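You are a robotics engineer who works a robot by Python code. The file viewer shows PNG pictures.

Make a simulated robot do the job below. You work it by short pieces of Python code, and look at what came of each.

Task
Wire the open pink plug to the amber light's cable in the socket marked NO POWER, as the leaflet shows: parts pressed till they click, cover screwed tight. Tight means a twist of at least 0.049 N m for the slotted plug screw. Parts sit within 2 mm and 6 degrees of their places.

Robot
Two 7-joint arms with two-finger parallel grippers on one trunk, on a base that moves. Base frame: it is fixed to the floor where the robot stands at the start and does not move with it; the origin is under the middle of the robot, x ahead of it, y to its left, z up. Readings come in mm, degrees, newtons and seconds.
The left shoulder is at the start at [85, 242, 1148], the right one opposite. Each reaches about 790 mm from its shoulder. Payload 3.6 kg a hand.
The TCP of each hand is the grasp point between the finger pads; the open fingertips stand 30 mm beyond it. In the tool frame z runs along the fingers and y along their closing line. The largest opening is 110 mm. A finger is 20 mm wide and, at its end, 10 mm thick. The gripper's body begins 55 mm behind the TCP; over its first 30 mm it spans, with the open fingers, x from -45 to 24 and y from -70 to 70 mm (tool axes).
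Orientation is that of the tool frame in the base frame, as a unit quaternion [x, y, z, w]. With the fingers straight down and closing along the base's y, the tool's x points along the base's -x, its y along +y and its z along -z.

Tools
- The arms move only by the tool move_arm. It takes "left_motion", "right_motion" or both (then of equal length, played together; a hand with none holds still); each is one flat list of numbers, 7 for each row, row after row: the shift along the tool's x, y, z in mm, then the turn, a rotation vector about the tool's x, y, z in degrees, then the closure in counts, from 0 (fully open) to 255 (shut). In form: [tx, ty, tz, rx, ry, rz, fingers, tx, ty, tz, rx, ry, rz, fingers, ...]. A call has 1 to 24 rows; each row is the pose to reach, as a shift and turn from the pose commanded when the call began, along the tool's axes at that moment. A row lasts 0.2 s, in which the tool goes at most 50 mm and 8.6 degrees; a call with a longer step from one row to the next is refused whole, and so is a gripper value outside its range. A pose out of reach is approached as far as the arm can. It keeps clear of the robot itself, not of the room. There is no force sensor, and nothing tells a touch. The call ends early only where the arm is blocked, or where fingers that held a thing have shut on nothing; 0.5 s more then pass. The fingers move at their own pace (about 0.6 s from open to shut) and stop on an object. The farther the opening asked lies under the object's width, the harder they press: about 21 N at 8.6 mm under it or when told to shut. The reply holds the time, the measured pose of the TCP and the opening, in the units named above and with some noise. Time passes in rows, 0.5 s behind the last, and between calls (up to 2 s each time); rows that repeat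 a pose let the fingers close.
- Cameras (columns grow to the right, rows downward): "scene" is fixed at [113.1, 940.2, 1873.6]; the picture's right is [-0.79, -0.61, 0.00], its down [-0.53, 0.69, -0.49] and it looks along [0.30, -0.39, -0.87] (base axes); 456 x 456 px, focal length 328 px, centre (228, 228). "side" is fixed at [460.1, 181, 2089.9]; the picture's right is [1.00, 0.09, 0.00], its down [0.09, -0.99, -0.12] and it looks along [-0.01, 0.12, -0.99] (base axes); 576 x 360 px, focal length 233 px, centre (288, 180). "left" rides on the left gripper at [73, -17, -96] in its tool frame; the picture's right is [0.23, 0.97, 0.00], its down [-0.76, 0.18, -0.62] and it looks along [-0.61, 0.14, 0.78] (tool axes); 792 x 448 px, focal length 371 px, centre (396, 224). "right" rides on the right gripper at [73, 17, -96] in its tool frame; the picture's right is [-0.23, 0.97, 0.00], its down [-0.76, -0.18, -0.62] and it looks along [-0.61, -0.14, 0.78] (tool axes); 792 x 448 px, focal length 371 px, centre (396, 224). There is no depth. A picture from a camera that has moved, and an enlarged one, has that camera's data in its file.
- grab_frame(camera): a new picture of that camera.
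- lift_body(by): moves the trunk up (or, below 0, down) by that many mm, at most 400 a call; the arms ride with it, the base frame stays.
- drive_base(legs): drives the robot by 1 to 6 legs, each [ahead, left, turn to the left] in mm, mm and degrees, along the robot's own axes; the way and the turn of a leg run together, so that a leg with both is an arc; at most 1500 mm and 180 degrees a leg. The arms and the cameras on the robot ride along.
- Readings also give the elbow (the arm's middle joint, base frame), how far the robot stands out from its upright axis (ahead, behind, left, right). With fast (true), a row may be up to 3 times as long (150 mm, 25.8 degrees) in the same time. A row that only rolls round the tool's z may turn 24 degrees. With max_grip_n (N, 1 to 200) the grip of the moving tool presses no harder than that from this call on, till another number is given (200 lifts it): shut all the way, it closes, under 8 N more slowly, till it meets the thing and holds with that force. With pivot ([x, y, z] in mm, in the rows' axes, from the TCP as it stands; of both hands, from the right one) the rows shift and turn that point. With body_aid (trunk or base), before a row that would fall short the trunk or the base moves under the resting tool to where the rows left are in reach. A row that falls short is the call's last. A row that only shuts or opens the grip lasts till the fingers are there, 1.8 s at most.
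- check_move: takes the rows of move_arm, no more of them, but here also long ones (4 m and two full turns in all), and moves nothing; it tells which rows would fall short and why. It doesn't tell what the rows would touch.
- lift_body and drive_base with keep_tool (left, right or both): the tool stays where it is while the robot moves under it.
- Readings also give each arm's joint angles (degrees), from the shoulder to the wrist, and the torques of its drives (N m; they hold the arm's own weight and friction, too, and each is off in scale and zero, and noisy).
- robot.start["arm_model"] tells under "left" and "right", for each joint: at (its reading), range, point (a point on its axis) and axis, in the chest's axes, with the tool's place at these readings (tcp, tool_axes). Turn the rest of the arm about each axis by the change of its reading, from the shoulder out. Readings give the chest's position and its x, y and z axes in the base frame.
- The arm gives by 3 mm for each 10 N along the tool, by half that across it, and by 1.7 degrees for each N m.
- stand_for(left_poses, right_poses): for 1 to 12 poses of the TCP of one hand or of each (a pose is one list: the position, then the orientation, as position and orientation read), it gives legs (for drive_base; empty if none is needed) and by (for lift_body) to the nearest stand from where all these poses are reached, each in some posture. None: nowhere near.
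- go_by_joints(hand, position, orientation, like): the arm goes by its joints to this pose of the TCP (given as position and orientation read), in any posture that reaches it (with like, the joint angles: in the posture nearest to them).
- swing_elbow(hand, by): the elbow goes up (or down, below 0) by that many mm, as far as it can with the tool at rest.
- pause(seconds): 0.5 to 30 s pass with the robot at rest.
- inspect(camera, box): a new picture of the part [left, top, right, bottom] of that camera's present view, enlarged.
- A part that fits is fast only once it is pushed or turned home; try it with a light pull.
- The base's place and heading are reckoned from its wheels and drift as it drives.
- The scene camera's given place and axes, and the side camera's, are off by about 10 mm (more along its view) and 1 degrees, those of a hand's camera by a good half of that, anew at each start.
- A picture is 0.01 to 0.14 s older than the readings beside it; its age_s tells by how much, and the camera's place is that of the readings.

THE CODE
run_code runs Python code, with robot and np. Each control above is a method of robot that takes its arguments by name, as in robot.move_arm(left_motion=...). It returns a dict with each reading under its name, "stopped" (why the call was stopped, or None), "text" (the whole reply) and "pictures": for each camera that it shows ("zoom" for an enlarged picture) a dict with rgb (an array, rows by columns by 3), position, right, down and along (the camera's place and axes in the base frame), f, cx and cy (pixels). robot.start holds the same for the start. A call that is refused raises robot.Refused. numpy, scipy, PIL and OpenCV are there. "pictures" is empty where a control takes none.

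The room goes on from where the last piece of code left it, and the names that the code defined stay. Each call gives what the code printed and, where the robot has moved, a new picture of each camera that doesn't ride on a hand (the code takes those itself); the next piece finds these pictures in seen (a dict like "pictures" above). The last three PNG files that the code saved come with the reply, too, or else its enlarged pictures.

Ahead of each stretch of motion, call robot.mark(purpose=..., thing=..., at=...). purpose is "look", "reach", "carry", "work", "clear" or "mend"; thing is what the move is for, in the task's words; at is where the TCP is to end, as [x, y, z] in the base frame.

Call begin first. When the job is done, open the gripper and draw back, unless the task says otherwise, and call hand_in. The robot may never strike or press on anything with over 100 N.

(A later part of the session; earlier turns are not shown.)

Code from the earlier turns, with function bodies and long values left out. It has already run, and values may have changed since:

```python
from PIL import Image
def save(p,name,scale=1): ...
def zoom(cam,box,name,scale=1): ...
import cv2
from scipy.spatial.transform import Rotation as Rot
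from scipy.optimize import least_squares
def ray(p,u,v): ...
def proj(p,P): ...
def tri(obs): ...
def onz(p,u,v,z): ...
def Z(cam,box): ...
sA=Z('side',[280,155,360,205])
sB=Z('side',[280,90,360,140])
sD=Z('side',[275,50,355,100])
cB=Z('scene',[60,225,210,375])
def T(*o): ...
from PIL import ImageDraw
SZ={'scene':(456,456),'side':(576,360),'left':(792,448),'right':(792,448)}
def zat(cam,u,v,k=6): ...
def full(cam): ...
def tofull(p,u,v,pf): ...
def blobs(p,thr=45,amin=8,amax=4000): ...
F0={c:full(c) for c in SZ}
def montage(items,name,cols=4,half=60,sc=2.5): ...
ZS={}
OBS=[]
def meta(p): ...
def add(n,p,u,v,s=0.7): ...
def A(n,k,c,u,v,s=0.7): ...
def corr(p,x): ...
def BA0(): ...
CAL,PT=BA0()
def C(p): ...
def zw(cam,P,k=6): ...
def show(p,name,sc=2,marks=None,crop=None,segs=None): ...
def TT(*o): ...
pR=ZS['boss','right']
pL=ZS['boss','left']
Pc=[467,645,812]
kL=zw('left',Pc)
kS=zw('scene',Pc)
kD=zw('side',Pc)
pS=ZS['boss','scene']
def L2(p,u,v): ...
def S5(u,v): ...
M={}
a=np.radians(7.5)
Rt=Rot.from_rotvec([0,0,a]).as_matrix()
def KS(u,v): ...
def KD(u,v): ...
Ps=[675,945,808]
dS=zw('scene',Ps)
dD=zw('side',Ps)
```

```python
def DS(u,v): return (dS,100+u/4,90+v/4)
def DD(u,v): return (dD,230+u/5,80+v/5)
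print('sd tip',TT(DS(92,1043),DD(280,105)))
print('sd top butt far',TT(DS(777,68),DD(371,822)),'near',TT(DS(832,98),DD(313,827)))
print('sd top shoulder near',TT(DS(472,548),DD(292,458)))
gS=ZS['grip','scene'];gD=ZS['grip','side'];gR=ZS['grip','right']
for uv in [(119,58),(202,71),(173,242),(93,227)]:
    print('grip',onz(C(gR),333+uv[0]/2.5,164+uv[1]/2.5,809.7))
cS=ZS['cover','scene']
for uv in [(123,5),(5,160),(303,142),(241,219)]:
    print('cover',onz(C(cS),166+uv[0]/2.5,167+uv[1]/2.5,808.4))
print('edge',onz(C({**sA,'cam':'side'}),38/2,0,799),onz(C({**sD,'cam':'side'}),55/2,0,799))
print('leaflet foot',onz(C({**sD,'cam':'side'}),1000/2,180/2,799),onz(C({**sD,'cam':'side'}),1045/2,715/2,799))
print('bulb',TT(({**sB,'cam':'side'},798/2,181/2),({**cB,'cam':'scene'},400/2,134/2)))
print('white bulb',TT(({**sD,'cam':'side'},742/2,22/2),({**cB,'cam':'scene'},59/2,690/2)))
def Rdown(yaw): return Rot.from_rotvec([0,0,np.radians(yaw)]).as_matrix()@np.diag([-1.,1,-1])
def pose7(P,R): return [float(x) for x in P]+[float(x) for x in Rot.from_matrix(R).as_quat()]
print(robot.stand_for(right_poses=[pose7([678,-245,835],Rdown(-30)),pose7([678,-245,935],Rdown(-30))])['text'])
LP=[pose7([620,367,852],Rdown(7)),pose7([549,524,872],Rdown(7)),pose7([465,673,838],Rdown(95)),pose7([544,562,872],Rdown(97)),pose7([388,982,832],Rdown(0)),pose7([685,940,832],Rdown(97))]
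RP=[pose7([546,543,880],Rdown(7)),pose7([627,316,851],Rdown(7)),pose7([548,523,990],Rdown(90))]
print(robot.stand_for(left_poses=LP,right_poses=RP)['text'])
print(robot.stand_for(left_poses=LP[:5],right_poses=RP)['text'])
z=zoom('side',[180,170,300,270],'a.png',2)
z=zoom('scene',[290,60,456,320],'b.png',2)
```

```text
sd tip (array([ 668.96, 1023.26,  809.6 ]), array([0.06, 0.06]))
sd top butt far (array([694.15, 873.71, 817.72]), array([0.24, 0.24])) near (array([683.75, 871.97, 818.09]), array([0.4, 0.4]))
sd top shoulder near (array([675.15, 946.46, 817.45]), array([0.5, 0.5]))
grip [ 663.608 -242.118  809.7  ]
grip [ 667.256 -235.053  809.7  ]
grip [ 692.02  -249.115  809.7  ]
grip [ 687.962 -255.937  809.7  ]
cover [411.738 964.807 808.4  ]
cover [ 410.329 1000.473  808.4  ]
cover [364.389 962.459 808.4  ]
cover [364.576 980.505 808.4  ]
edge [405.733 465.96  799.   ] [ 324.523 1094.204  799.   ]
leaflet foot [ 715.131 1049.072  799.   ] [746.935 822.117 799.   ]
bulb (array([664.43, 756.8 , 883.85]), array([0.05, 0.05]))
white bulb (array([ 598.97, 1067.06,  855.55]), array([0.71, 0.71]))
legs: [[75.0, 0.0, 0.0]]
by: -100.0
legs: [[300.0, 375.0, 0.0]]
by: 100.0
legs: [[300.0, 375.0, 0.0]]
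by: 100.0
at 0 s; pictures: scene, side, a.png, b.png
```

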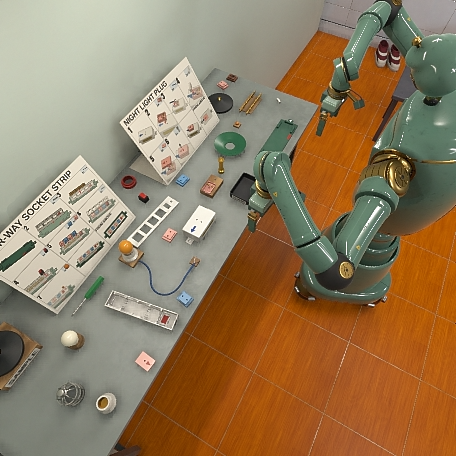

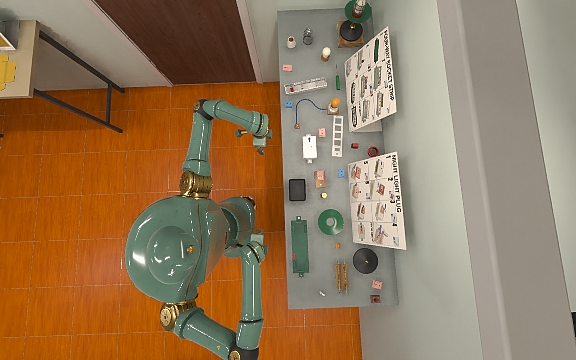

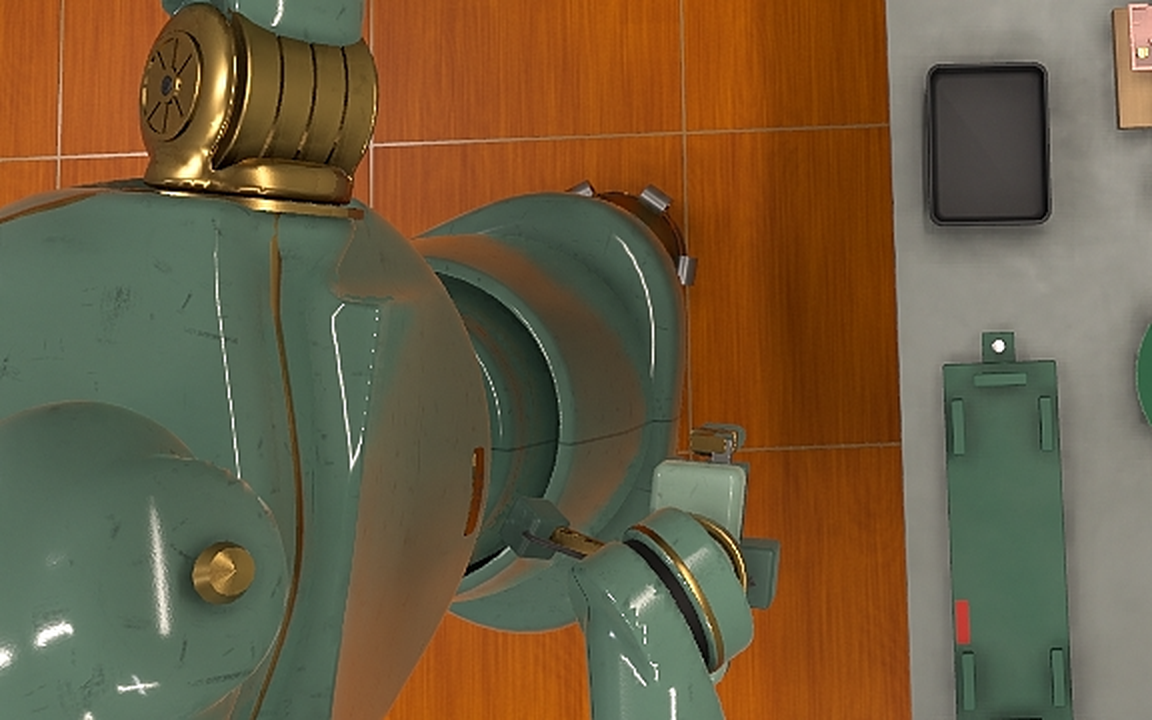

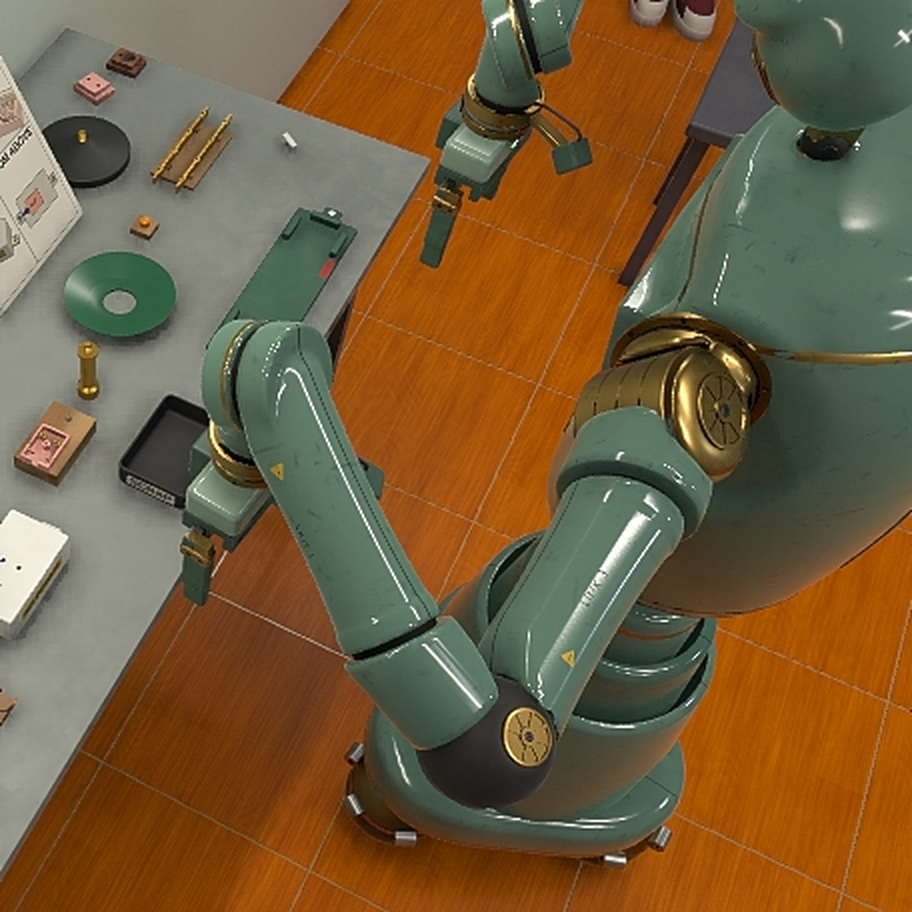

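```python
AM=robot.start['arm_model']; LAST=robot.start
def rotm(ax,deg):
    a=np.radians(deg); x,y,z=ax; K=np.array([[0,-z,y],[z,0,-x],[-y,x,0]]); return np.eye(3)+np.sin(a)*K+(1-np.cos(a))*K@K
for h in AM:
    m=AM[h]; m['ax']=np.array([np.array(a)/np.linalg.norm(a) for a in m['axis']]); m['pt']=np.array(m['point']); m['lo'],m['hi']=np.array(m['range']).T
    m['R0']=Rot.from_matrix(np.array(m['tool_axes']).T).as_matrix()
def fk(h,q,jac=False):
    m=AM[h]; R=np.eye(3); t=np.zeros(3); pts=[];axs=[]
    for i in range(7):
        pts.append(R@m['pt'][i]+t); axs.append(R@m['ax'][i])
        Ri=rotm(m['ax'][i],q[i]-m['at'][i]); t=t+R@(m['pt'][i]-Ri@m['pt'][i]); R=R@Ri
    P=R@np.array(m['tcp'])+t; Rr=R@m['R0']
    if jac:
        pts=np.array(pts);axs=np.array(axs)
        return P,Rr,np.vstack([np.cross(axs,P-pts).T,axs.T]),pts
    return P,Rr
def chest(r): return np.array(r['chest position']),Rot.from_matrix(np.array(r['chest axes']).T).as_matrix()
def chest_at(x,y,hd,dz=0):
    Rz=rotm([0,0,1],hd); return Rz@np.array([66.5,0,1151.5+dz])+[x,y,0],Rz@chest(robot.start)[1]
def ik(h,ch,P,R,q0,it=60,mid=0.0):
    m=AM[h]; Pc=ch[1].T@(np.array(P)-ch[0]); Rc=ch[1].T@R; q=np.array(q0,float)
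    for k in range(it):
        p,r,J,pts=fk(h,q,True); e=np.r_[(Pc-p)/300,Rot.from_matrix(Rc@r.T).as_rotvec()]; J=J.copy(); J[:3]/=300
        if np.linalg.norm(e)<2e-4 and (mid==0 or k>25): break
        W=np.ones(7)
        for _ in range(3):
            Jw=J*W; Ji=Jw.T@np.linalg.inv(Jw@Jw.T+1e-4*np.eye(6)); dq=Ji@e
            if mid and k<25:
                s=(q-(m['lo']+m['hi'])/2)/((m['hi']-m['lo'])/2); dq+=W*((np.eye(7)-Ji@Jw)@(-mid*s**5))
            n=np.abs(dq).max(); dq=np.degrees(dq*min(1,0.35/max(n,1e-9)))
            bad=((q+dq>m['hi'])&(q>m['hi']-1e-6))|((q+dq<m['lo'])&(q<m['lo']+1e-6))
            if not (bad&(W>0)).any(): break
            W[bad]=0
        q=np.clip(q+dq,m['lo'],m['hi'])
    p,r,J,pts=fk(h,q,True)
    return q,np.linalg.norm(Pc-p),np.degrees(Rot.from_matrix(Rc@r.T).magnitude()),ch[1]@pts[3]+ch[0]
def track(h,ch,q,seq,verbose=True):
    p,r=fk(h,q); P0=ch[1]@p+ch[0]; R0=ch[1]@r
    for name,P,R in seq:
        rv=Rot.from_matrix(R@R0.T).as_rotvec(); worst=0
        for s in np.linspace(0,1,9)[1:]:
            q,e,a,el=ik(h,ch,P0+(np.array(P)-P0)*s,Rot.from_rotvec(rv*s).as_matrix()@R0,q,mid=0.08); worst=max(worst,e+a)
        P0=np.array(P,float);R0=R
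        if verbose: print(f'{h[0]} {name:12s}',q.round(0),'err %.1f worst %.1f'%(e+a,worst),'elbow',el.round(0))
    return q
ch=chest(robot.start)
for h in AM:
    p,r=fk(h,robot.start[h+'_joint angles']); print(ch[1]@p+ch[0],robot.start[h+'_position'])
print('belly',onz(C({**z,'cam':'scene'}),578/2,520/2,950))
for st in [(130,430,7,0),(150,500,7,0),(150,500,7,60)]:
    print(st); ch=chest_at(*st)
    track('left',ch,robot.start['left_joint angles'],[('plug',[620,367,852],Rdown(7)),('socket',[549,524,872],Rdown(7)),('cable',[465,673,838],Rdown(95)),('cable in',[544,562,872],Rdown(97)),('cover',[388,982,832],Rdown(92)),('cover in',[549,524,884],Rdown(7)),('sd',[685,940,832],Rdown(97))])
    track('right',ch,robot.start['right_joint angles'],[('plug',[620,367,852],Rdown(7)),('grip in',[546,543,880],Rdown(7)),('cable',[465,673,838],Rdown(95)),('cable in',[544,562,872],Rdown(97)),('screw',[627,316,851],Rdown(7)),('drive',[548,523,990],Rdown(90))])
```

```text
[ 320.743  470.881 1066.816] [320.6, 472.4, 1065.4]
[ 349.202   10.359 1056.937] [348.5, 11.2, 1056.2]
belly [ 99.886 199.436 950.   ]
(130, 430, 7, 0)
l plug         [-66. 147.  66. 124.  97. -59. 110.] err 222.6 worst 222.6 elbow [ 437.  860. 1201.]
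l socket       [-66. 147.  62. 121. 108. -70. 105.] err 76.5 worst 204.1 elbow [ 437.  860. 1200.]
l cable        [-50. 147.  27. 126. 104. -43. 172.] err 27.5 worst 61.6 elbow [ 411.  868. 1257.]
l cable in     [-66. 147.  57. 110. 118. -65. 172.] err 59.2 worst 59.2 elbow [ 436.  861. 1197.]
l cover        [  2. 108. -35. 112. 108. -51. 114.] err 0.0 worst 35.8 elbow [ 184.  983. 1227.]
l cover in     [-66. 147.  64. 120. 110. -73. 105.] err 72.5 worst 72.5 elbow [ 437.  860. 1200.]
l sd           [-66. 147.  20.  55. 164. -61.  99.] err 18.9 worst 41.6 elbow [ 430.  873. 1184.]
r plug         [ 89.  32. -95. 102. 108. -98. 101.] err 0.0 worst 0.0 elbow [ 534.   95. 1090.]
r grip in      [  93.    2.  -96.   91.  114. -101.  121.] err 0.0 worst 0.0 elbow [ 550.  256. 1106.]
r cable        [  89.  -23. -103.   66.  111.  -95.   35.] err 26.6 worst 26.6 elbow [ 493.  380. 1085.]
r cable in     [  87.   -1.  -91.   86.  111. -107.   32.] err 0.0 worst 0.0 elbow [ 541.  273. 1077.]
r screw        [  86.   40.  -91.  105.  107. -100.   96.] err 0.0 worst 0.0 elbow [ 514.   53. 1084.]
r drive        [ 106.    6.  -90.   96.  131. -109.   42.] err 0.0 worst 0.0 elbow [ 555.  234. 1178.]
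(150, 500, 7, 0)
l plug         [-66. 147.  68. 127.  95. -56. 113.] err 273.4 worst 273.4 elbow [ 457.  929. 1202.]
l socket       [-66. 147.  65. 126. 106. -68. 110.] err 126.0 worst 254.1 elbow [ 457.  930. 1201.]
l cable        [-56. 147.  37. 125. 109. -48. 172.] err 58.7 worst 111.0 elbow [ 443.  936. 1234.]
l cable in     [-66. 147.  59. 115. 118. -61. 172.] err 104.5 worst 104.5 elbow [ 457.  931. 1198.]
l cover        [  2. 110. -35. 127.  93. -50. 134.] err 0.0 worst 72.1 elbow [ 206. 1051. 1236.]
l cover in     [  95.    9.  -98.  103.  113. -100.  126.] err 0.0 worst 0.0 elbow [ 512.  808. 1114.]
l sd           [ 85.  47. -87.  68. 111. -93. 139.] err 0.0 worst 0.0 elbow [ 406.  983. 1086.]
r plug         [ 88.  45. -95. 112. 106. -97.  98.] err 0.0 worst 0.0 elbow [ 522.  100. 1093.]
r grip in      [  96.   14. -100.  108.  112.  -97.  125.] err 0.0 worst 0.0 elbow [ 576.  259. 1118.]
r cable        [  81.  -11.  -95.   90.  105. -108.   49.] err 0.0 worst 0.0 elbow [ 534.  392. 1044.]
r cable in     [  90.   11.  -95.  105.  111. -104.   37.] err 0.0 worst 0.0 elbow [ 572.  275. 1088.]
r screw        [ 84.  53. -89. 113. 106. -99.  91.] err 0.0 worst 0.0 elbow [ 493.   64. 1088.]
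r drive        [ 109.   19.  -92.  113.  131. -106.   44.] err 0.0 worst 0.0 elbow [ 573.  235. 1190.]
(150, 500, 7, 60)
l plug         [-66. 147.  61. 127.  89. -50. 113.] err 295.9 worst 295.9 elbow [ 457.  931. 1259.]
l socket       [-66. 147.  57. 126.  98. -58. 107.] err 149.3 worst 276.8 elbow [ 456.  932. 1257.]
l cable        [-66. 147.  37. 120. 101. -45. 172.] err 66.0 worst 135.2 elbow [ 454.  937. 1249.]
l cable in     [-66. 147.  52. 116. 111. -52. 172.] err 124.8 worst 124.8 elbow [ 456.  933. 1255.]
l cover        [-20. 103. -20. 121.  83. -48. 138.] err 0.0 worst 88.2 elbow [ 222. 1061. 1245.]
l cover in     [-66. 147.  58. 126. 100. -60. 108.] err 144.1 worst 144.1 elbow [ 456.  931. 1258.]
l sd           [-66. 147.  23.  73. 143. -46. 116.] err 30.7 worst 111.1 elbow [ 451.  942. 1245.]
r plug         [ 77.  43. -92. 107.  97. -94.  94.] err 0.0 worst 0.0 elbow [ 513.  107. 1111.]
r grip in      [  83.   14.  -96.  104.  102. -101.  123.] err 0.0 worst 0.0 elbow [ 562.  257. 1110.]
r cable        [  69.  -11.  -94.   84.   94. -108.   43.] err 0.0 worst 0.0 elbow [ 508.  387. 1049.]
r cable in     [  79.   11.  -93.  100.  100. -105.   33.] err 0.0 worst 0.0 elbow [ 555.  274. 1090.]
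r screw        [ 71.  51. -84. 108.  96. -96.  87.] err 0.0 worst 0.0 elbow [ 484.   72. 1103.]
r drive        [  99.   19.  -93.  113.  120. -105.   45.] err 0.0 worst 0.0 elbow [ 576.  235. 1196.]
at 0 s; pictures: none, as the robot has not moved
```

```python
import time
from scipy.optimize import minimize
def best(h,ch,P,R,q0=(85,30,-90,90,110,-95,100)):
    m=AM[h]; Pc=ch[1].T@(np.array(P)-ch[0]); Rc=ch[1].T@R
    q,e,a,el=ik(h,ch,P,R,q0,mid=0.3)
    mg=np.minimum(q-m['lo'],m['hi']-q)
    return (mg.min() if e+a<0.5 else -(e+a)),int(mg.argmin())+1,q,el
PL=[('plug',[620,367,852],7),('socket',[549,524,872],7),('cable',[465,673,838],95),('cabin',[544,562,872],97),('cover',[388,982,832],92),('covin',[549,524,884],7),('sd',[682,935,832],97)]
PR=[('plug',[620,367,852],7),('socket',[549,524,872],7),('grip',[678,-245,835],-30),('gripin',[546,543,880],7),('screw',[627,316,851],7),('drive',[548,523,990],120)]
t=time.time()
for st in [(170,350,7,0),(200,350,7,0),(200,350,7,80),(200,380,0,0),(200,330,15,0),(200,330,15,80),(220,380,7,80),(200,400,7,0)]:
    ch=chest_at(*st); s=str(st)
    for h,PP in (('left',PL),('right',PR)):
        s+='\n   '+h
        for n,P,y in PP:
            b=best(h,ch,P,Rdown(y)); s+=f' {n}:{b[0]:.0f}(j{b[1]},ez{b[3][2]:.0f})'
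    print(s)
print(time.time()-t)
```

```text
(170, 350, 7, 0)
   left plug:29(j2,ez1077) socket:22(j4,ez1103) cable:-15(j3,ez1188) cabin:-18(j3,ez1283) cover:44(j2,ez1176) covin:22(j4,ez1115) sd:41(j4,ez1069)
   right plug:42(j2,ez1082) socket:13(j2,ez1092) grip:48(j5,ez1099) gripin:10(j2,ez1095) screw:38(j4,ez1081) drive:14(j2,ez1174)
(200, 350, 7, 0)
   left plug:30(j2,ez1084) socket:16(j4,ez1105) cable:-20(j3,ez1168) cabin:-29(j3,ez1284) cover:40(j2,ez1189) covin:15(j4,ez1117) sd:54(j5,ez1077)
   right plug:38(j4,ez1087) socket:13(j2,ez1098) grip:47(j5,ez1116) gripin:9(j2,ez1101) screw:32(j4,ez1084) drive:13(j2,ez1180)
(200, 350, 7, 80)
   left plug:29(j2,ez1085) socket:23(j4,ez1106) cable:0(j7,ez1018) cabin:-37(j3,ez1289) cover:49(j2,ez1239) covin:21(j4,ez1117) sd:41(j4,ez1113)
   right plug:41(j2,ez1089) socket:13(j2,ez1092) grip:50(j5,ez1154) gripin:9(j2,ez1098) screw:39(j4,ez1091) drive:13(j2,ez1190)
(200, 380, 0, 0)
   left plug:34(j2,ez1090) socket:11(j4,ez1106) cable:-34(j4,ez1132) cabin:-47(j3,ez1274) cover:29(j2,ez1223) covin:10(j4,ez1119) sd:48(j7,ez1096)
   right plug:39(j2,ez1083) socket:10(j2,ez1093) grip:52(j4,ez1083) gripin:6(j2,ez1096) screw:36(j4,ez1081) drive:10(j2,ez1181)
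(200, 330, 15, 0)
   left plug:23(j2,ez1075) socket:23(j4,ez1104) cable:-8(j3,ez1205) cabin:-10(j3,ez1295) cover:49(j4,ez1149) covin:22(j4,ez1116) sd:30(j4,ez1068)
   right plug:32(j4,ez1091) socket:18(j2,ez1109) grip:42(j5,ez1152) gripin:15(j2,ez1111) screw:26(j4,ez1087) drive:19(j2,ez1181)
(200, 330, 15, 80)
   left plug:22(j2,ez1081) socket:29(j4,ez1106) cable:1(j7,ez1078) cabin:-20(j3,ez1298) cover:58(j4,ez1197) covin:28(j4,ez1117) sd:-17(j4,ez1108)
   right plug:40(j4,ez1092) socket:19(j2,ez1100) grip:41(j5,ez1197) gripin:15(j2,ez1106) screw:34(j4,ez1094) drive:19(j2,ez1193)
(220, 380, 7, 80)
   left plug:25(j2,ez1082) socket:21(j4,ez1101) cable:0(j7,ez956) cabin:-48(j3,ez1296) cover:42(j4,ez1254) covin:19(j4,ez1113) sd:54(j7,ez1123)
   right plug:37(j4,ez1088) socket:18(j2,ez1096) grip:47(j5,ez1156) gripin:14(j2,ez1102) screw:32(j4,ez1091) drive:17(j2,ez1197)
(200, 400, 7, 0)
   left plug:21(j2,ez1078) socket:19(j4,ez1113) cable:-42(j3,ez1189) cabin:-30(j3,ez1313) cover:31(j4,ez1199) covin:19(j4,ez1127) sd:44(j7,ez1083)
   right plug:31(j4,ez1086) socket:21(j2,ez1113) grip:45(j5,ez1102) gripin:18(j2,ez1117) screw:26(j4,ez1083) drive:22(j2,ez1189)
0.9259040355682373
at 0 s; pictures: none, as the robot has not moved
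```

```python
PL=[('cover',[388,982,832],92),('cover2',[388,982,832],2),('covin',[549,524,884],7),('covin2',[549,524,884],-83),('sd',[682,935,832],97)]
PR=[('plug',[620,357,852],97),('socket',[549,514,872],97),('cable',[465,673,838],95),('cableup',[465,673,900],95),('cabin',[544,562,872],97),('grip',[678,-245,835],60),('gripin',[546,543,880],97),('screw',[627,316,851],97),('drive',[548,523,990],120)]
for st in [(180,420,15,0),(190,420,15,0),(190,420,20,0),(180,400,20,0),(180,400,25,0),(170,400,25,0),(190,410,20,0)]:
    ch=chest_at(*st); s=str(st)
    for h,PP in (('left',PL),('right',PR)):
        s+='\n   '+h
        for n,P,y in PP:
            b=best(h,ch,P,Rdown(y)); s+=f' {n}:{b[0]:.0f}(j{b[1]})'
    print(s)
def pose(r,h): return np.array(r[h+'_position'],float),Rot.from_quat(r[h+'_orientation']).as_matrix()
def padsegs(P,R,g):
    S=[]
    for s in (-1,1):
        c=[P+R@np.array(v) for v in [(-10,s*g/2,0),(-10,s*g/2,30),(10,s*g/2,30),(10,s*g/2,0)]]
        S+=[(c[i],c[i+1]) for i in range(3)]
    return S
FZ={}
ims=[]
for h in ('right','left'):
    P,R=pose(robot.start,h)
    for s in (-1,1):
        p=zw(h,P+R@np.array([0,s*55,22]),4); FZ[h,s]=p
        show(p,'t.png',1.5,segs=padsegs(P,R,110),crop=(196,0,596,448)); ims.append(Image.open('t.png').copy())
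import os; os.remove('t.png')
def hcat(ims,name):
    M=Image.new('RGB',(sum(i.width for i in ims),max(i.height for i in ims))); x=0
    for i in ims: M.paste(i,(x,0)); x+=i.width
    M.save(name)
hcat(ims[:2],'a.png'); hcat(ims[2:],'b.png')
```

```text
(180, 420, 15, 0)
   left cover:31(j4) cover2:31(j4) covin:33(j4) covin2:33(j4) sd:45(j7)
   right plug:23(j4) socket:33(j4) cable:5(j2) cableup:5(j2) cabin:29(j2) grip:35(j5) gripin:32(j2) screw:21(j4) drive:33(j4)
(190, 420, 15, 0)
   left cover:30(j4) cover2:30(j4) covin:31(j4) covin2:31(j4) sd:44(j7)
   right plug:21(j4) socket:32(j4) cable:5(j2) cableup:4(j2) cabin:28(j2) grip:32(j5) gripin:32(j2) screw:19(j4) drive:31(j4)
(190, 420, 20, 0)
   left cover:33(j4) cover2:33(j4) covin:32(j2) covin2:32(j2) sd:46(j4)
   right plug:16(j4) socket:27(j4) cable:10(j2) cableup:10(j2) cabin:34(j2) grip:20(j5) gripin:32(j4) screw:14(j4) drive:26(j4)
(180, 400, 20, 0)
   left cover:38(j4) cover2:38(j4) covin:35(j2) covin2:35(j2) sd:33(j4)
   right plug:20(j4) socket:32(j4) cable:7(j2) cableup:7(j2) cabin:32(j2) grip:25(j5) gripin:35(j2) screw:18(j4) drive:31(j4)
(180, 400, 25, 0)
   left cover:41(j4) cover2:41(j4) covin:29(j2) covin2:29(j2) sd:-7(j4)
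   right plug:15(j4) socket:27(j4) cable:14(j2) cableup:14(j2) cabin:36(j4) grip:21(j5) gripin:32(j4) screw:13(j4) drive:26(j4)
(170, 400, 25, 0)
   left cover:43(j4) cover2:43(j4) covin:28(j2) covin2:28(j2) sd:-16(j4)
   right plug:17(j4) socket:28(j4) cable:14(j2) cableup:14(j2) cabin:37(j4) grip:16(j5) gripin:33(j4) screw:15(j4) drive:28(j4)
(190, 410, 20, 0)
   left cover:35(j4) cover2:35(j4) covin:33(j2) covin2:34(j2) sd:43(j4)
   right plug:17(j4) socket:29(j4) cable:9(j2) cableup:8(j2) cabin:33(j2) grip:23(j5) gripin:34(j4) screw:15(j4) drive:28(j4)
at 0 s; pictures: a.png, b.png
```

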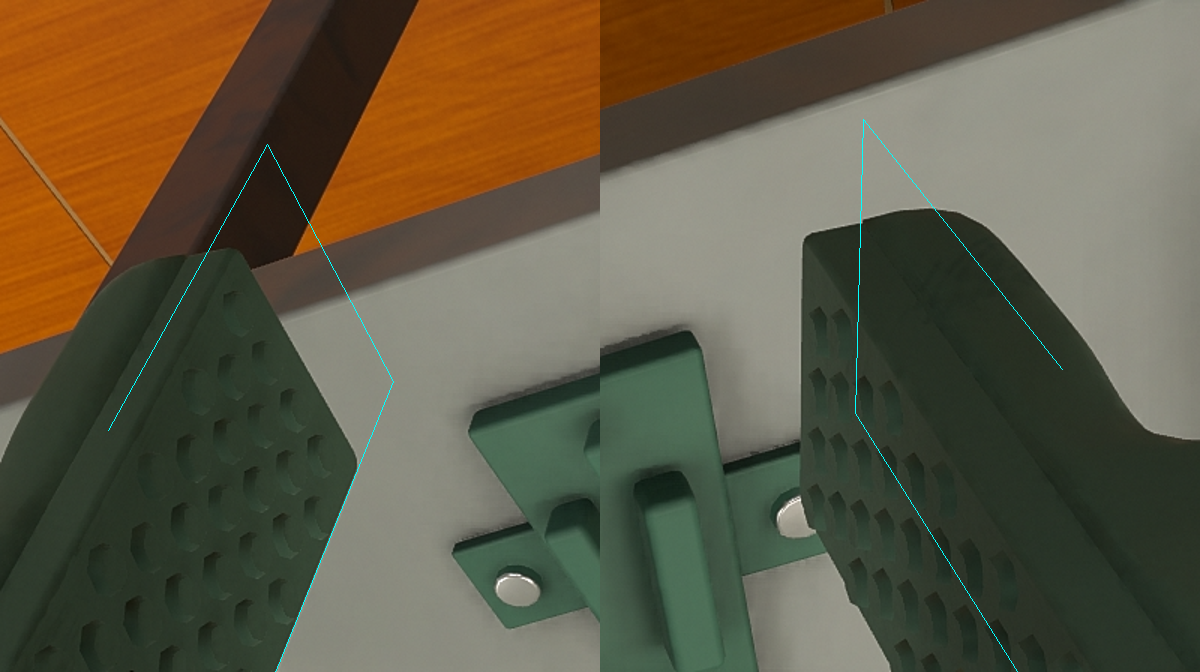

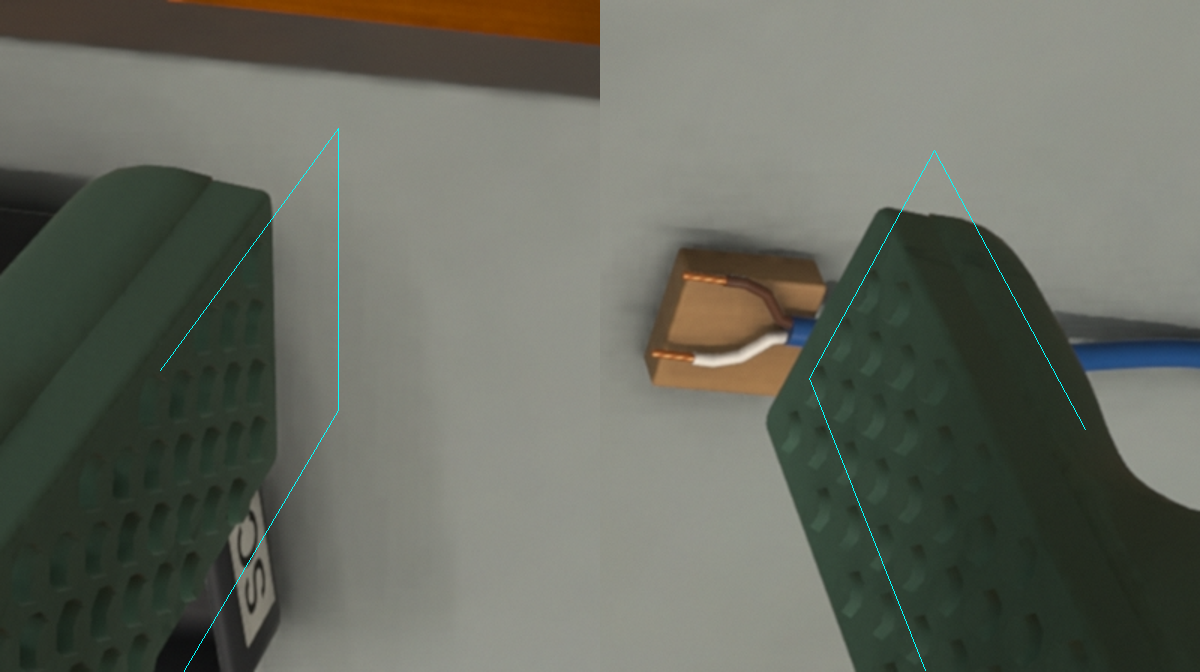

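```python
cor={'right':{(-1,1):(235,245),(-1,-1):(360,466),(1,1):(205,236),(1,-1):(201,503)},'left':{(-1,1):(270,192),(-1,-1):(277,466),(1,1):(284,205),(1,-1):(165,424)}}
for h in cor:
    P,R=pose(robot.start,h)
    p=F0[h]; print(h,'given mount',R.T@(p['position']-P),R.T@p['right'],R.T@p['along'],'cal',R.T@(C(p)['position']-P))
    def f(x):
        r=[]
        for (s,sx),uv in cor[h].items():
            r+=list(proj(C(FZ[h,s]),P+R@(np.array([sx*x[3],s*55,30])+x[:3]))-(np.array(uv)/1.5+[196,0]))
        return np.array(r)
    s=least_squares(f,[0,0,0,10]); print(s.x,s.fun,'camera in finger frame',R.T@(C(p)['position']-P)-s.x[:3])
ims=[]
for h in ('right','left'):
    P,R=pose(robot.start,h)
    for cam in ('scene','side'):
        p=zw(cam,P+R@np.array([0,0,-20])); show(p,'a.png',2,segs=padsegs(P,R,110)); ims.append(Image.open('a.png').copy())
hcat([ims[0],ims[2]],'a.png'); hcat([ims[1].crop((250,0,900,720)),ims[3].crop((250,0,900,720))],'b.png')
```

```text
right given mount [ 71.41   16.    -94.943] [-0.227  0.974 -0.   ] [-0.604 -0.14   0.784] cal [ 72.31   14.934 -95.311]
[-4.927 -4.034 -2.632  9.607] [ 0.437 -0.525 -1.021 -2.388 -0.085  0.223  0.587  2.419] camera in finger frame [ 77.237  18.968 -92.679]
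left given mount [ 72.728 -18.855 -95.055] [0.227 0.974 0.   ] [-0.608  0.142  0.781] cal [ 74.984 -17.758 -99.006]
[-3.116 -3.039 -3.137  9.776] [ 0.939 -1.463 -0.271 -2.098 -0.08   1.769 -0.747  2.184] camera in finger frame [ 78.1   -14.719 -95.87 ]
at 0 s; pictures: a.png, b.png
```

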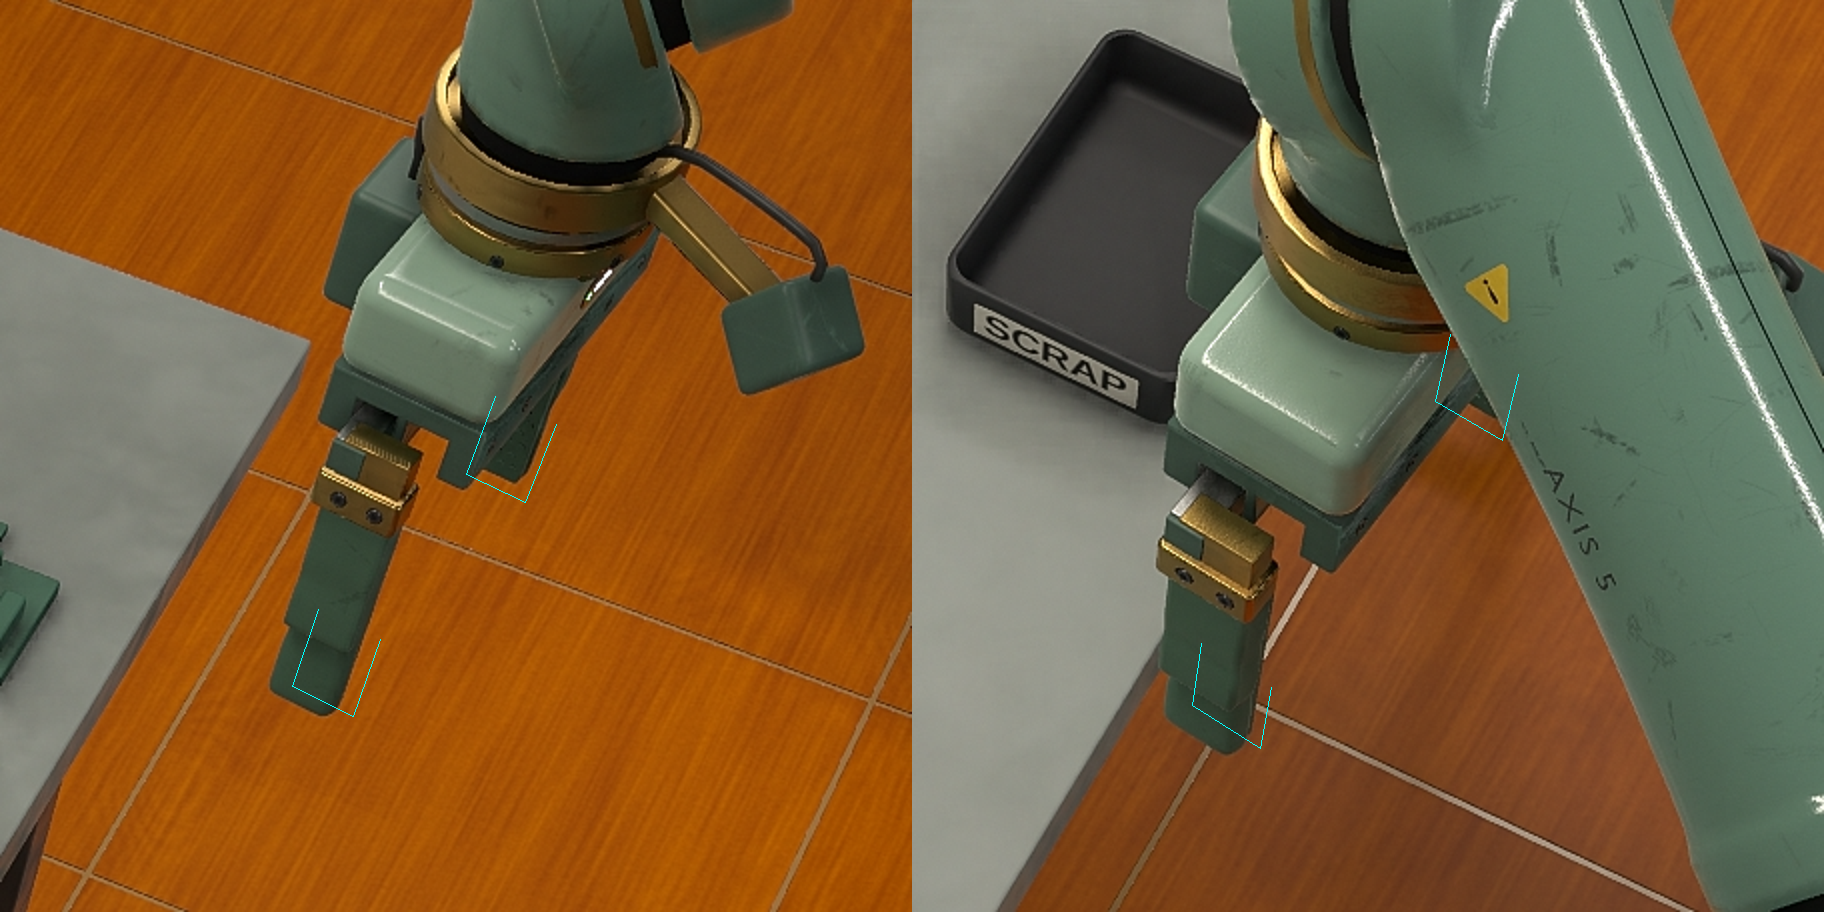

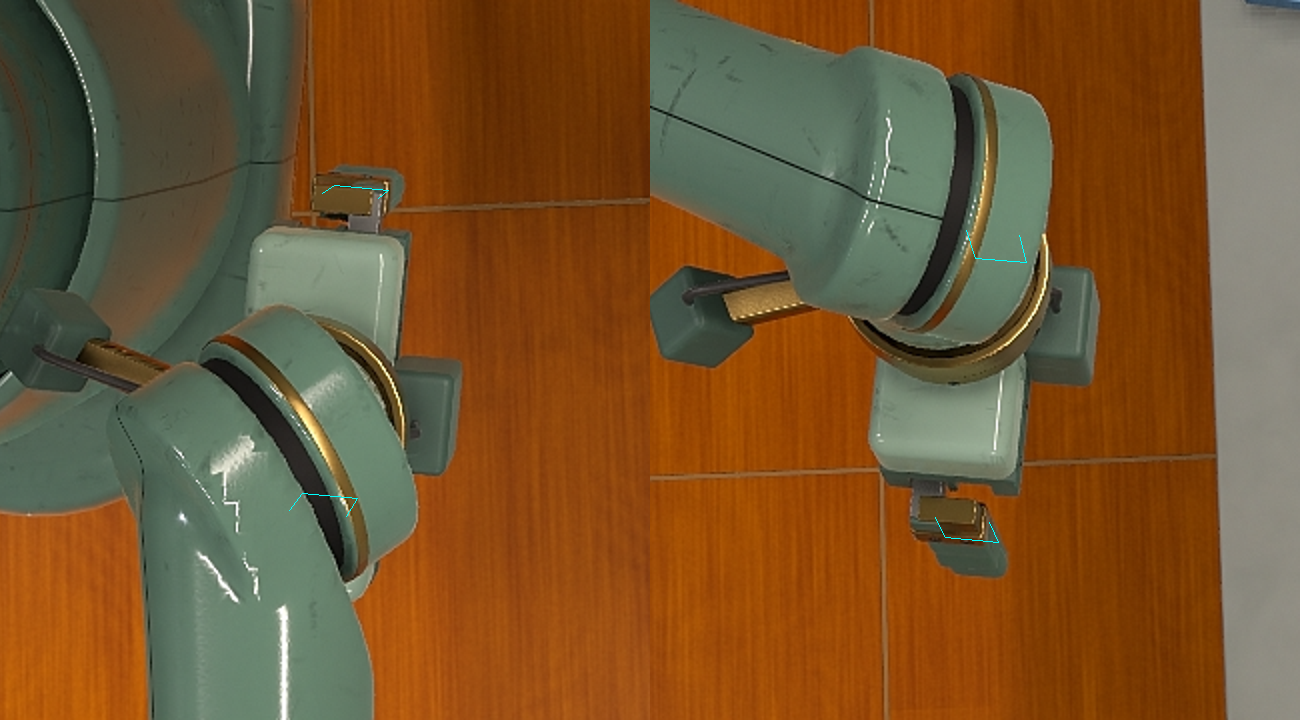

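```python
NOM={'left':(np.array([73.,-17,-96]),np.array([[0.227,0.974,0],[-0.7616,0.1775,-0.623],[-0.607,0.1415,0.782]]).T),
     'right':(np.array([73.,17,-96]),np.array([[-0.227,0.974,0],[-0.7616,-0.1775,-0.623],[-0.607,-0.1415,0.782]]).T)}
for h in NOM: NOM[h]=(NOM[h][0],Rot.from_matrix(NOM[h][1]).as_matrix())
def toolof(p):
    B=Rot.from_matrix(np.stack([p['right'],p['down'],p['along']],1)).as_matrix(); t,Bn=NOM[p['cam']]
    R=B@Bn.T; return p['position']-R@t,R
for h in NOM: print(toolof(F0[h]))
def brief(r,hs=('left','right')):
    print('t',r.get('clock'),'stopped',r.get('stopped'),'base',r.get('robot x, y, heading'),'chest',r.get('chest position'))
    for h in hs:
        P,R=pose(r,h); print(' ',h,P,'rpy',Rot.from_matrix(R@np.diag([-1,1,-1])).as_euler('xyz',degrees=True).round(2),'gap',r[h+'_finger_gap'],'q',r[h+'_joint angles'],'tq',r[h+'_joint torques'])
robot.mark(purpose='reach',thing='open pink plug',at=[518,533,1056])
LAST=robot.drive_base(legs=[[170,380,18]]); brief(LAST); print(LAST['text']); print(LAST['pictures'].keys())
```

```text
(array([ 321.011,  470.566, 1064.562]), array([[-1.   , -0.002, -0.001],
       [-0.002,  1.   ,  0.   ],
       [ 0.001,  0.   , -1.   ]]))
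(array([ 349.785,   10.341, 1054.888]), array([[-1.   , -0.   , -0.001],
       [-0.   ,  1.   ,  0.001],
       [ 0.001,  0.001, -1.   ]]))
t 3.2 stopped None base [106.6, 393.0, 18.0] chest [168.3, 412.9, 1151.7]
  left [ 266.3  939.3 1065.3] rpy [ 0.    0.   18.06] gap 109.9 q [-42.2, 81.1, 78.8, 121.2, 164.0, -153.5, 89.7] tq [4.64, 7.63, 6.26, -0.98, -0.06, 0.1, 0.01]
  right [ 435.1  510.  1055.1] rpy [ 0.    0.   17.95] gap 110.3 q [128.3, 11.5, -96.7, 113.7, 143.3, -94.3, 126.4] tq [10.12, 2.6, 6.08, -3.18, 0.01, -0.03, 0.44]
clock: 3.2
left_position: [266.3, 939.3, 1065.3]
left_orientation: [-0.157, 0.988, 0.0, 0.0]
left_finger_gap: 109.9
left_joint angles: [-42.2, 81.1, 78.8, 121.2, 164.0, -153.5, 89.7]
left_joint torques: [4.64, 7.63, 6.26, -0.98, -0.06, 0.1, 0.01]
left_elbow: [5.0, 940.9, 1130.5]
right_position: [435.1, 510.0, 1055.1]
right_orientation: [-0.156, 0.988, 0.0, 0.0]
right_finger_gap: 110.3
right_joint angles: [128.3, 11.5, -96.7, 113.7, 143.3, -94.3, 126.4]
right_joint torques: [10.12, 2.6, 6.08, -3.18, 0.01, -0.03, 0.44]
right_elbow: [535.0, 241.9, 1288.4]
trunk travel left (down, up): [-264.0, 499.0]
robot x, y, heading: [106.6, 393.0, 18.0]
stands out: [432.0, 323.0, 617.0, 335.0]
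chest position: [168.3, 412.9, 1151.7]
chest axes: [[0.9358, 0.3021, -0.1817], [-0.3072, 0.9516, -0.0004], [0.1728, 0.0562, 0.9833]]
dict_keys([])
at 3 s; pictures: scene, side
```

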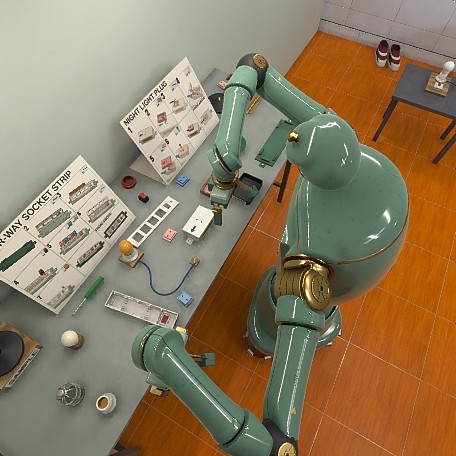

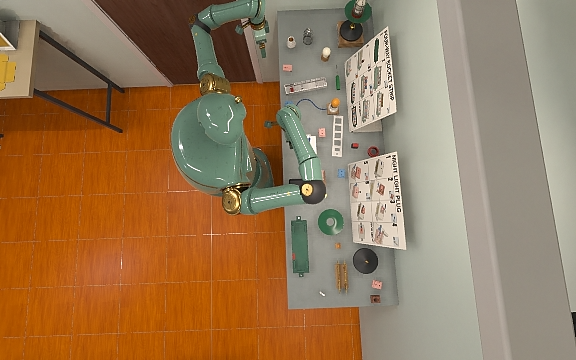

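```python
F1={h:full(h) for h in ('left','right')}
for h in F1:
    P,R=toolof(F1[h]); ch=chest(LAST); p,r=fk(h,LAST[h+'_joint angles'])
    print(h,P,LAST[h+'_position'],ch[1]@p+ch[0],Rot.from_matrix(R@np.diag([-1,1,-1])).as_euler('xyz',degrees=True))
show(F1['left'],'a.png',1.5,marks=list(PT.values())); show(F1['right'],'b.png',1.5,marks=list(PT.values()))
z=zoom('side',[210,110,330,200],'c.png',2)
```

```text
left [ 265.829  941.056 1064.715] [266.3, 939.3, 1065.3] [ 265.149  939.019 1066.706] [ 0.044  0.077 18.   ]
right [ 435.309  508.404 1054.117] [435.1, 510.0, 1055.1] [ 433.93   509.265 1057.162] [ 0.009 -0.015 17.917]
at 3 s; pictures: a.png, b.png, c.png
```

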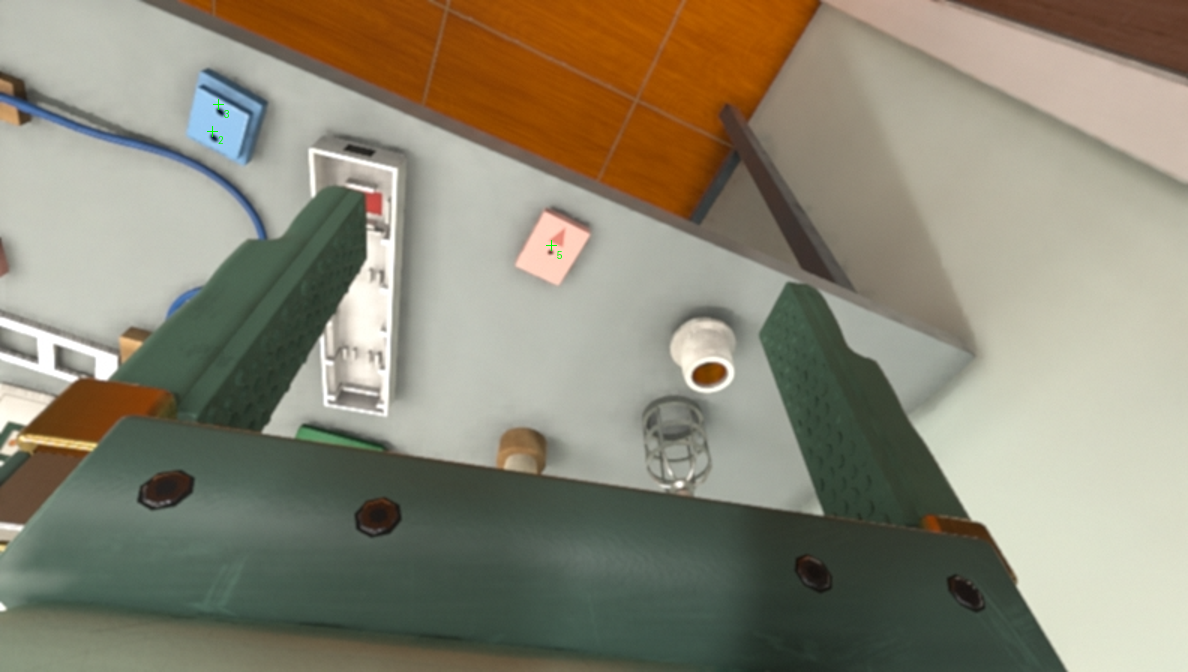

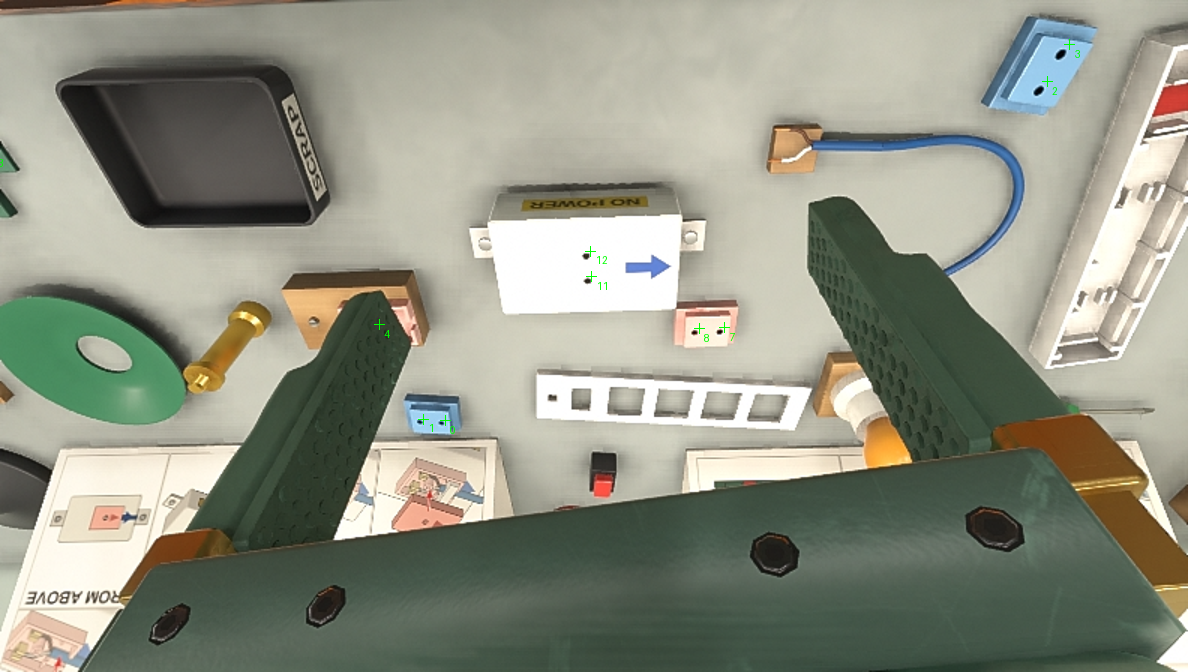

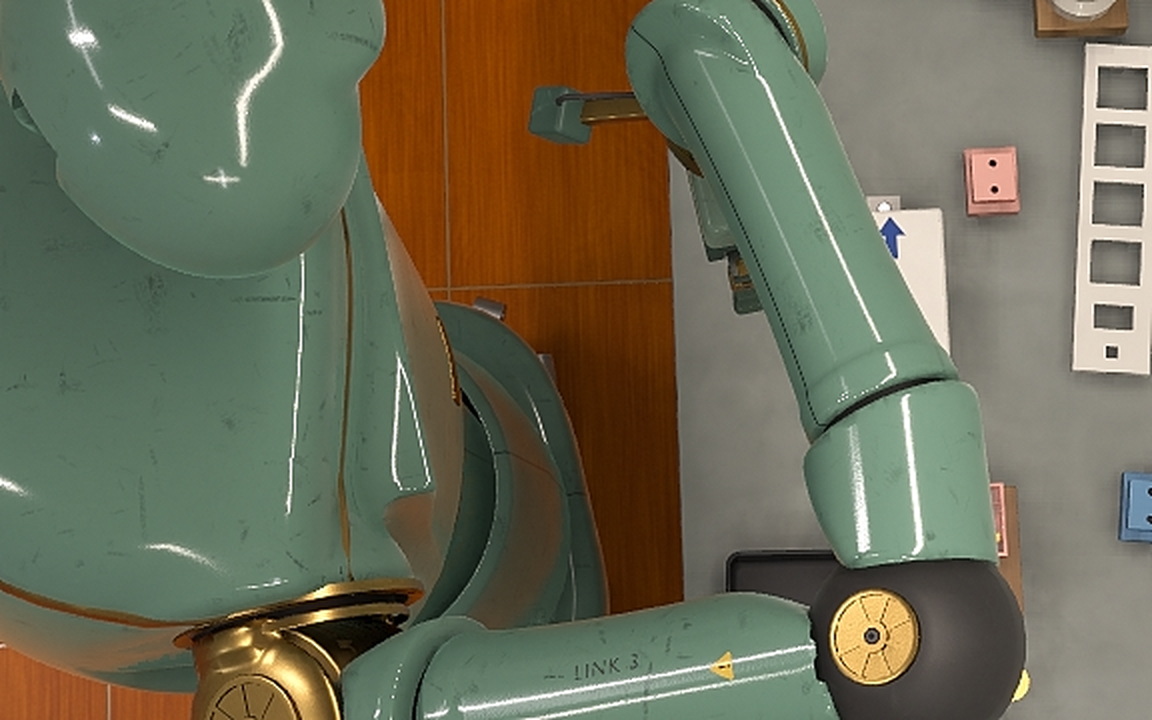

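```python
ST=1; SEG=1
STN={0:dict(seg=0,r=robot.start),1:dict(seg=1,r=LAST)}
for o in OBS: o[1]['st']=0
for p in list(FZ.values())+list(ZS.values())+[kL,kS,kD,dS,dD]+list(F0.values()): p['st']=0
_zat=zat; _full=full
def zat(cam,u,v,k=6):
    p=_zat(cam,u,v,k); p['st']=ST; return p
FC={}
def full(cam):
    if (cam,ST) not in FC:
        p=_full(cam); p['st']=ST; FC[cam,ST]=p
    return FC[cam,ST]
def newst(r):
    global ST,LAST
    ST+=1; LAST=r; STN[ST]=dict(seg=SEG,r={k:v for k,v in r.items() if k!='pictures'}); return r
GROUPS=[['sockF','sockN'],['b1L','b1R'],['b2F','b2N'],['p1L','p1R'],['p2F','p2N'],['cover0'],['boss0']]
RAD={n:2.5 for g in GROUPS for n in g}; RAD['cover0']=2.0; RAD['boss0']=1.9
def findhole(p,P,rad,tol,q=None):
    q=q or C(p); uv=proj(q,P); th=np.linspace(0,2*np.pi,24,endpoint=False)
    e=proj(q,P+rad*np.c_[np.cos(th),np.sin(th),0*th]); area=cv2.contourArea(e.astype(np.float32))
    sc=q['f']/((P-q['position'])@q['along']); w=int((tol+2.2*rad)*sc*1.3)
    H,W=p['rgb'].shape[:2]; l,t=max(0,int(uv[0])-w),max(0,int(uv[1])-w); r_,b=min(W,int(uv[0])+w),min(H,int(uv[1])+w)
    if r_-l<6 or b-t<6: return None
    g=np.asarray(p['rgb'])[t:b,l:r_].astype(float).max(2); g=cv2.GaussianBlur(g,(0,0),0.7)
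    bestc=None
    for fr in (0.5,0.35,0.65):
        thr=g.min()+fr*(np.percentile(g,85)-g.min())
        cs,_=cv2.findContours((g<thr).astype(np.uint8),cv2.RETR_LIST,cv2.CHAIN_APPROX_NONE)
        for c in cs:
            if len(c)<12: continue
            x,y,ww,hh=cv2.boundingRect(c)
            if x==0 or y==0 or x+ww==g.shape[1] or y+hh==g.shape[0]: continue
            m=np.zeros(g.shape,np.uint8); cv2.drawContours(m,[c],-1,1,-1); a=m.sum()
            if not 0.6<a/area<1.5: continue
            ring=cv2.dilate(m,np.ones((7,7),np.uint8))-cv2.dilate(m,np.ones((3,3),np.uint8))
            if g[m>0].mean()>0.72*g[ring>0].mean() or np.percentile(g[ring>0],10)<0.75*np.median(g[ring>0]): continue
            ys,xs=np.nonzero(m); cen=np.array([xs.mean()+l+.5,ys.mean()+t+.5])
            cv=np.cov(np.c_[xs,ys].T); ce=np.cov(e.T)/2*23/24; ev=np.linalg.eigvals(np.linalg.solve(ce,cv)).real
            if ev.max()/ev.min()>1.35: continue
            d=np.linalg.norm(cen-uv)/sc
            if d<tol and (bestc is None or d<bestc[1]-0.5): bestc=(cen,d,a/area)
        if bestc: break
    return bestc
def survey(cam,tol=6,groups=None):
    pf=full(cam); q=C(pf); W,H=SZ[cam]; out=[]
    for g in groups or GROUPS:
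        Pm=np.mean([PT[n] for n in g],0)
        if (Pm-q['position'])@q['along']<40: continue
        p=None
        for n in g:
            uv=proj(q,PT[n])
            if not(3<uv[0]<W-3 and 3<uv[1]<H-3) or (cam in NOM and uv[1]>375): continue
            if any(o[0]==n and o[1]['cam']==cam and o[1]['st']==ST for o in OBS): continue
            if p is not None:
                w=proj(C(p),PT[n])
                if not(90<w[0]<W-90 and 90<w[1]<H-90): p=None
            if p is None: p=zat(cam,*uv)
            b=findhole(p,PT[n],RAD[n],tol)
            if b: add(n,p,*b[0],0.5); out.append(f'{n}:{b[1]:.1f}/{b[2]:.2f}')
    print('survey',cam,ST,' '.join(out))
survey('left',8); survey('right',8)
robot.mark(purpose='reach',thing='open pink plug',at=[516,536,1055])
SEG=2; newst(robot.drive_base(legs=[[85,-4,0]])); brief(LAST)
survey('left',8); survey('right',8)
show(full('left'),'a.png',1.5,marks=list(PT.values())); show(full('right'),'b.png',1.5,marks=list(PT.values()))
```

```text
survey left 1 b2F:4.4/1.07 b2N:4.5/1.08 cover0:5.1/1.32
survey right 1 sockF:4.1/1.07 sockN:4.2/1.06 b1L:3.9/1.11 b1R:4.1/1.10 b2F:7.0/1.12 b2N:7.2/1.14 p1L:4.9/1.11 p1R:4.8/1.12
t 5.1 stopped None base [191.3, 416.2, 17.8] chest [252.2, 435.9, 1152.2]
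  left [ 350.4  961.9 1065.6] rpy [ 0.    0.   18.06] gap 109.9 q [-42.1, 81.2, 78.7, 121.2, 163.8, -153.3, 89.6] tq [4.45, 6.71, 6.52, -0.81, 0.02, 0.01, 0.07]
  right [ 519.5  534.1 1055.1] rpy [ 0.    0.   17.95] gap 110.3 q [128.3, 11.5, -96.7, 113.7, 143.3, -94.3, 126.4] tq [10.58, 2.44, 5.4, -3.0, 0.02, -0.02, 0.35]
survey left 2 cover0:5.3/1.37
survey right 2 sockF:3.1/1.08 sockN:3.1/1.09 p1L:3.5/1.14 p1R:3.4/1.14 boss0:2.8/1.04
at 5 s; pictures: scene, side, a.png, b.png
```

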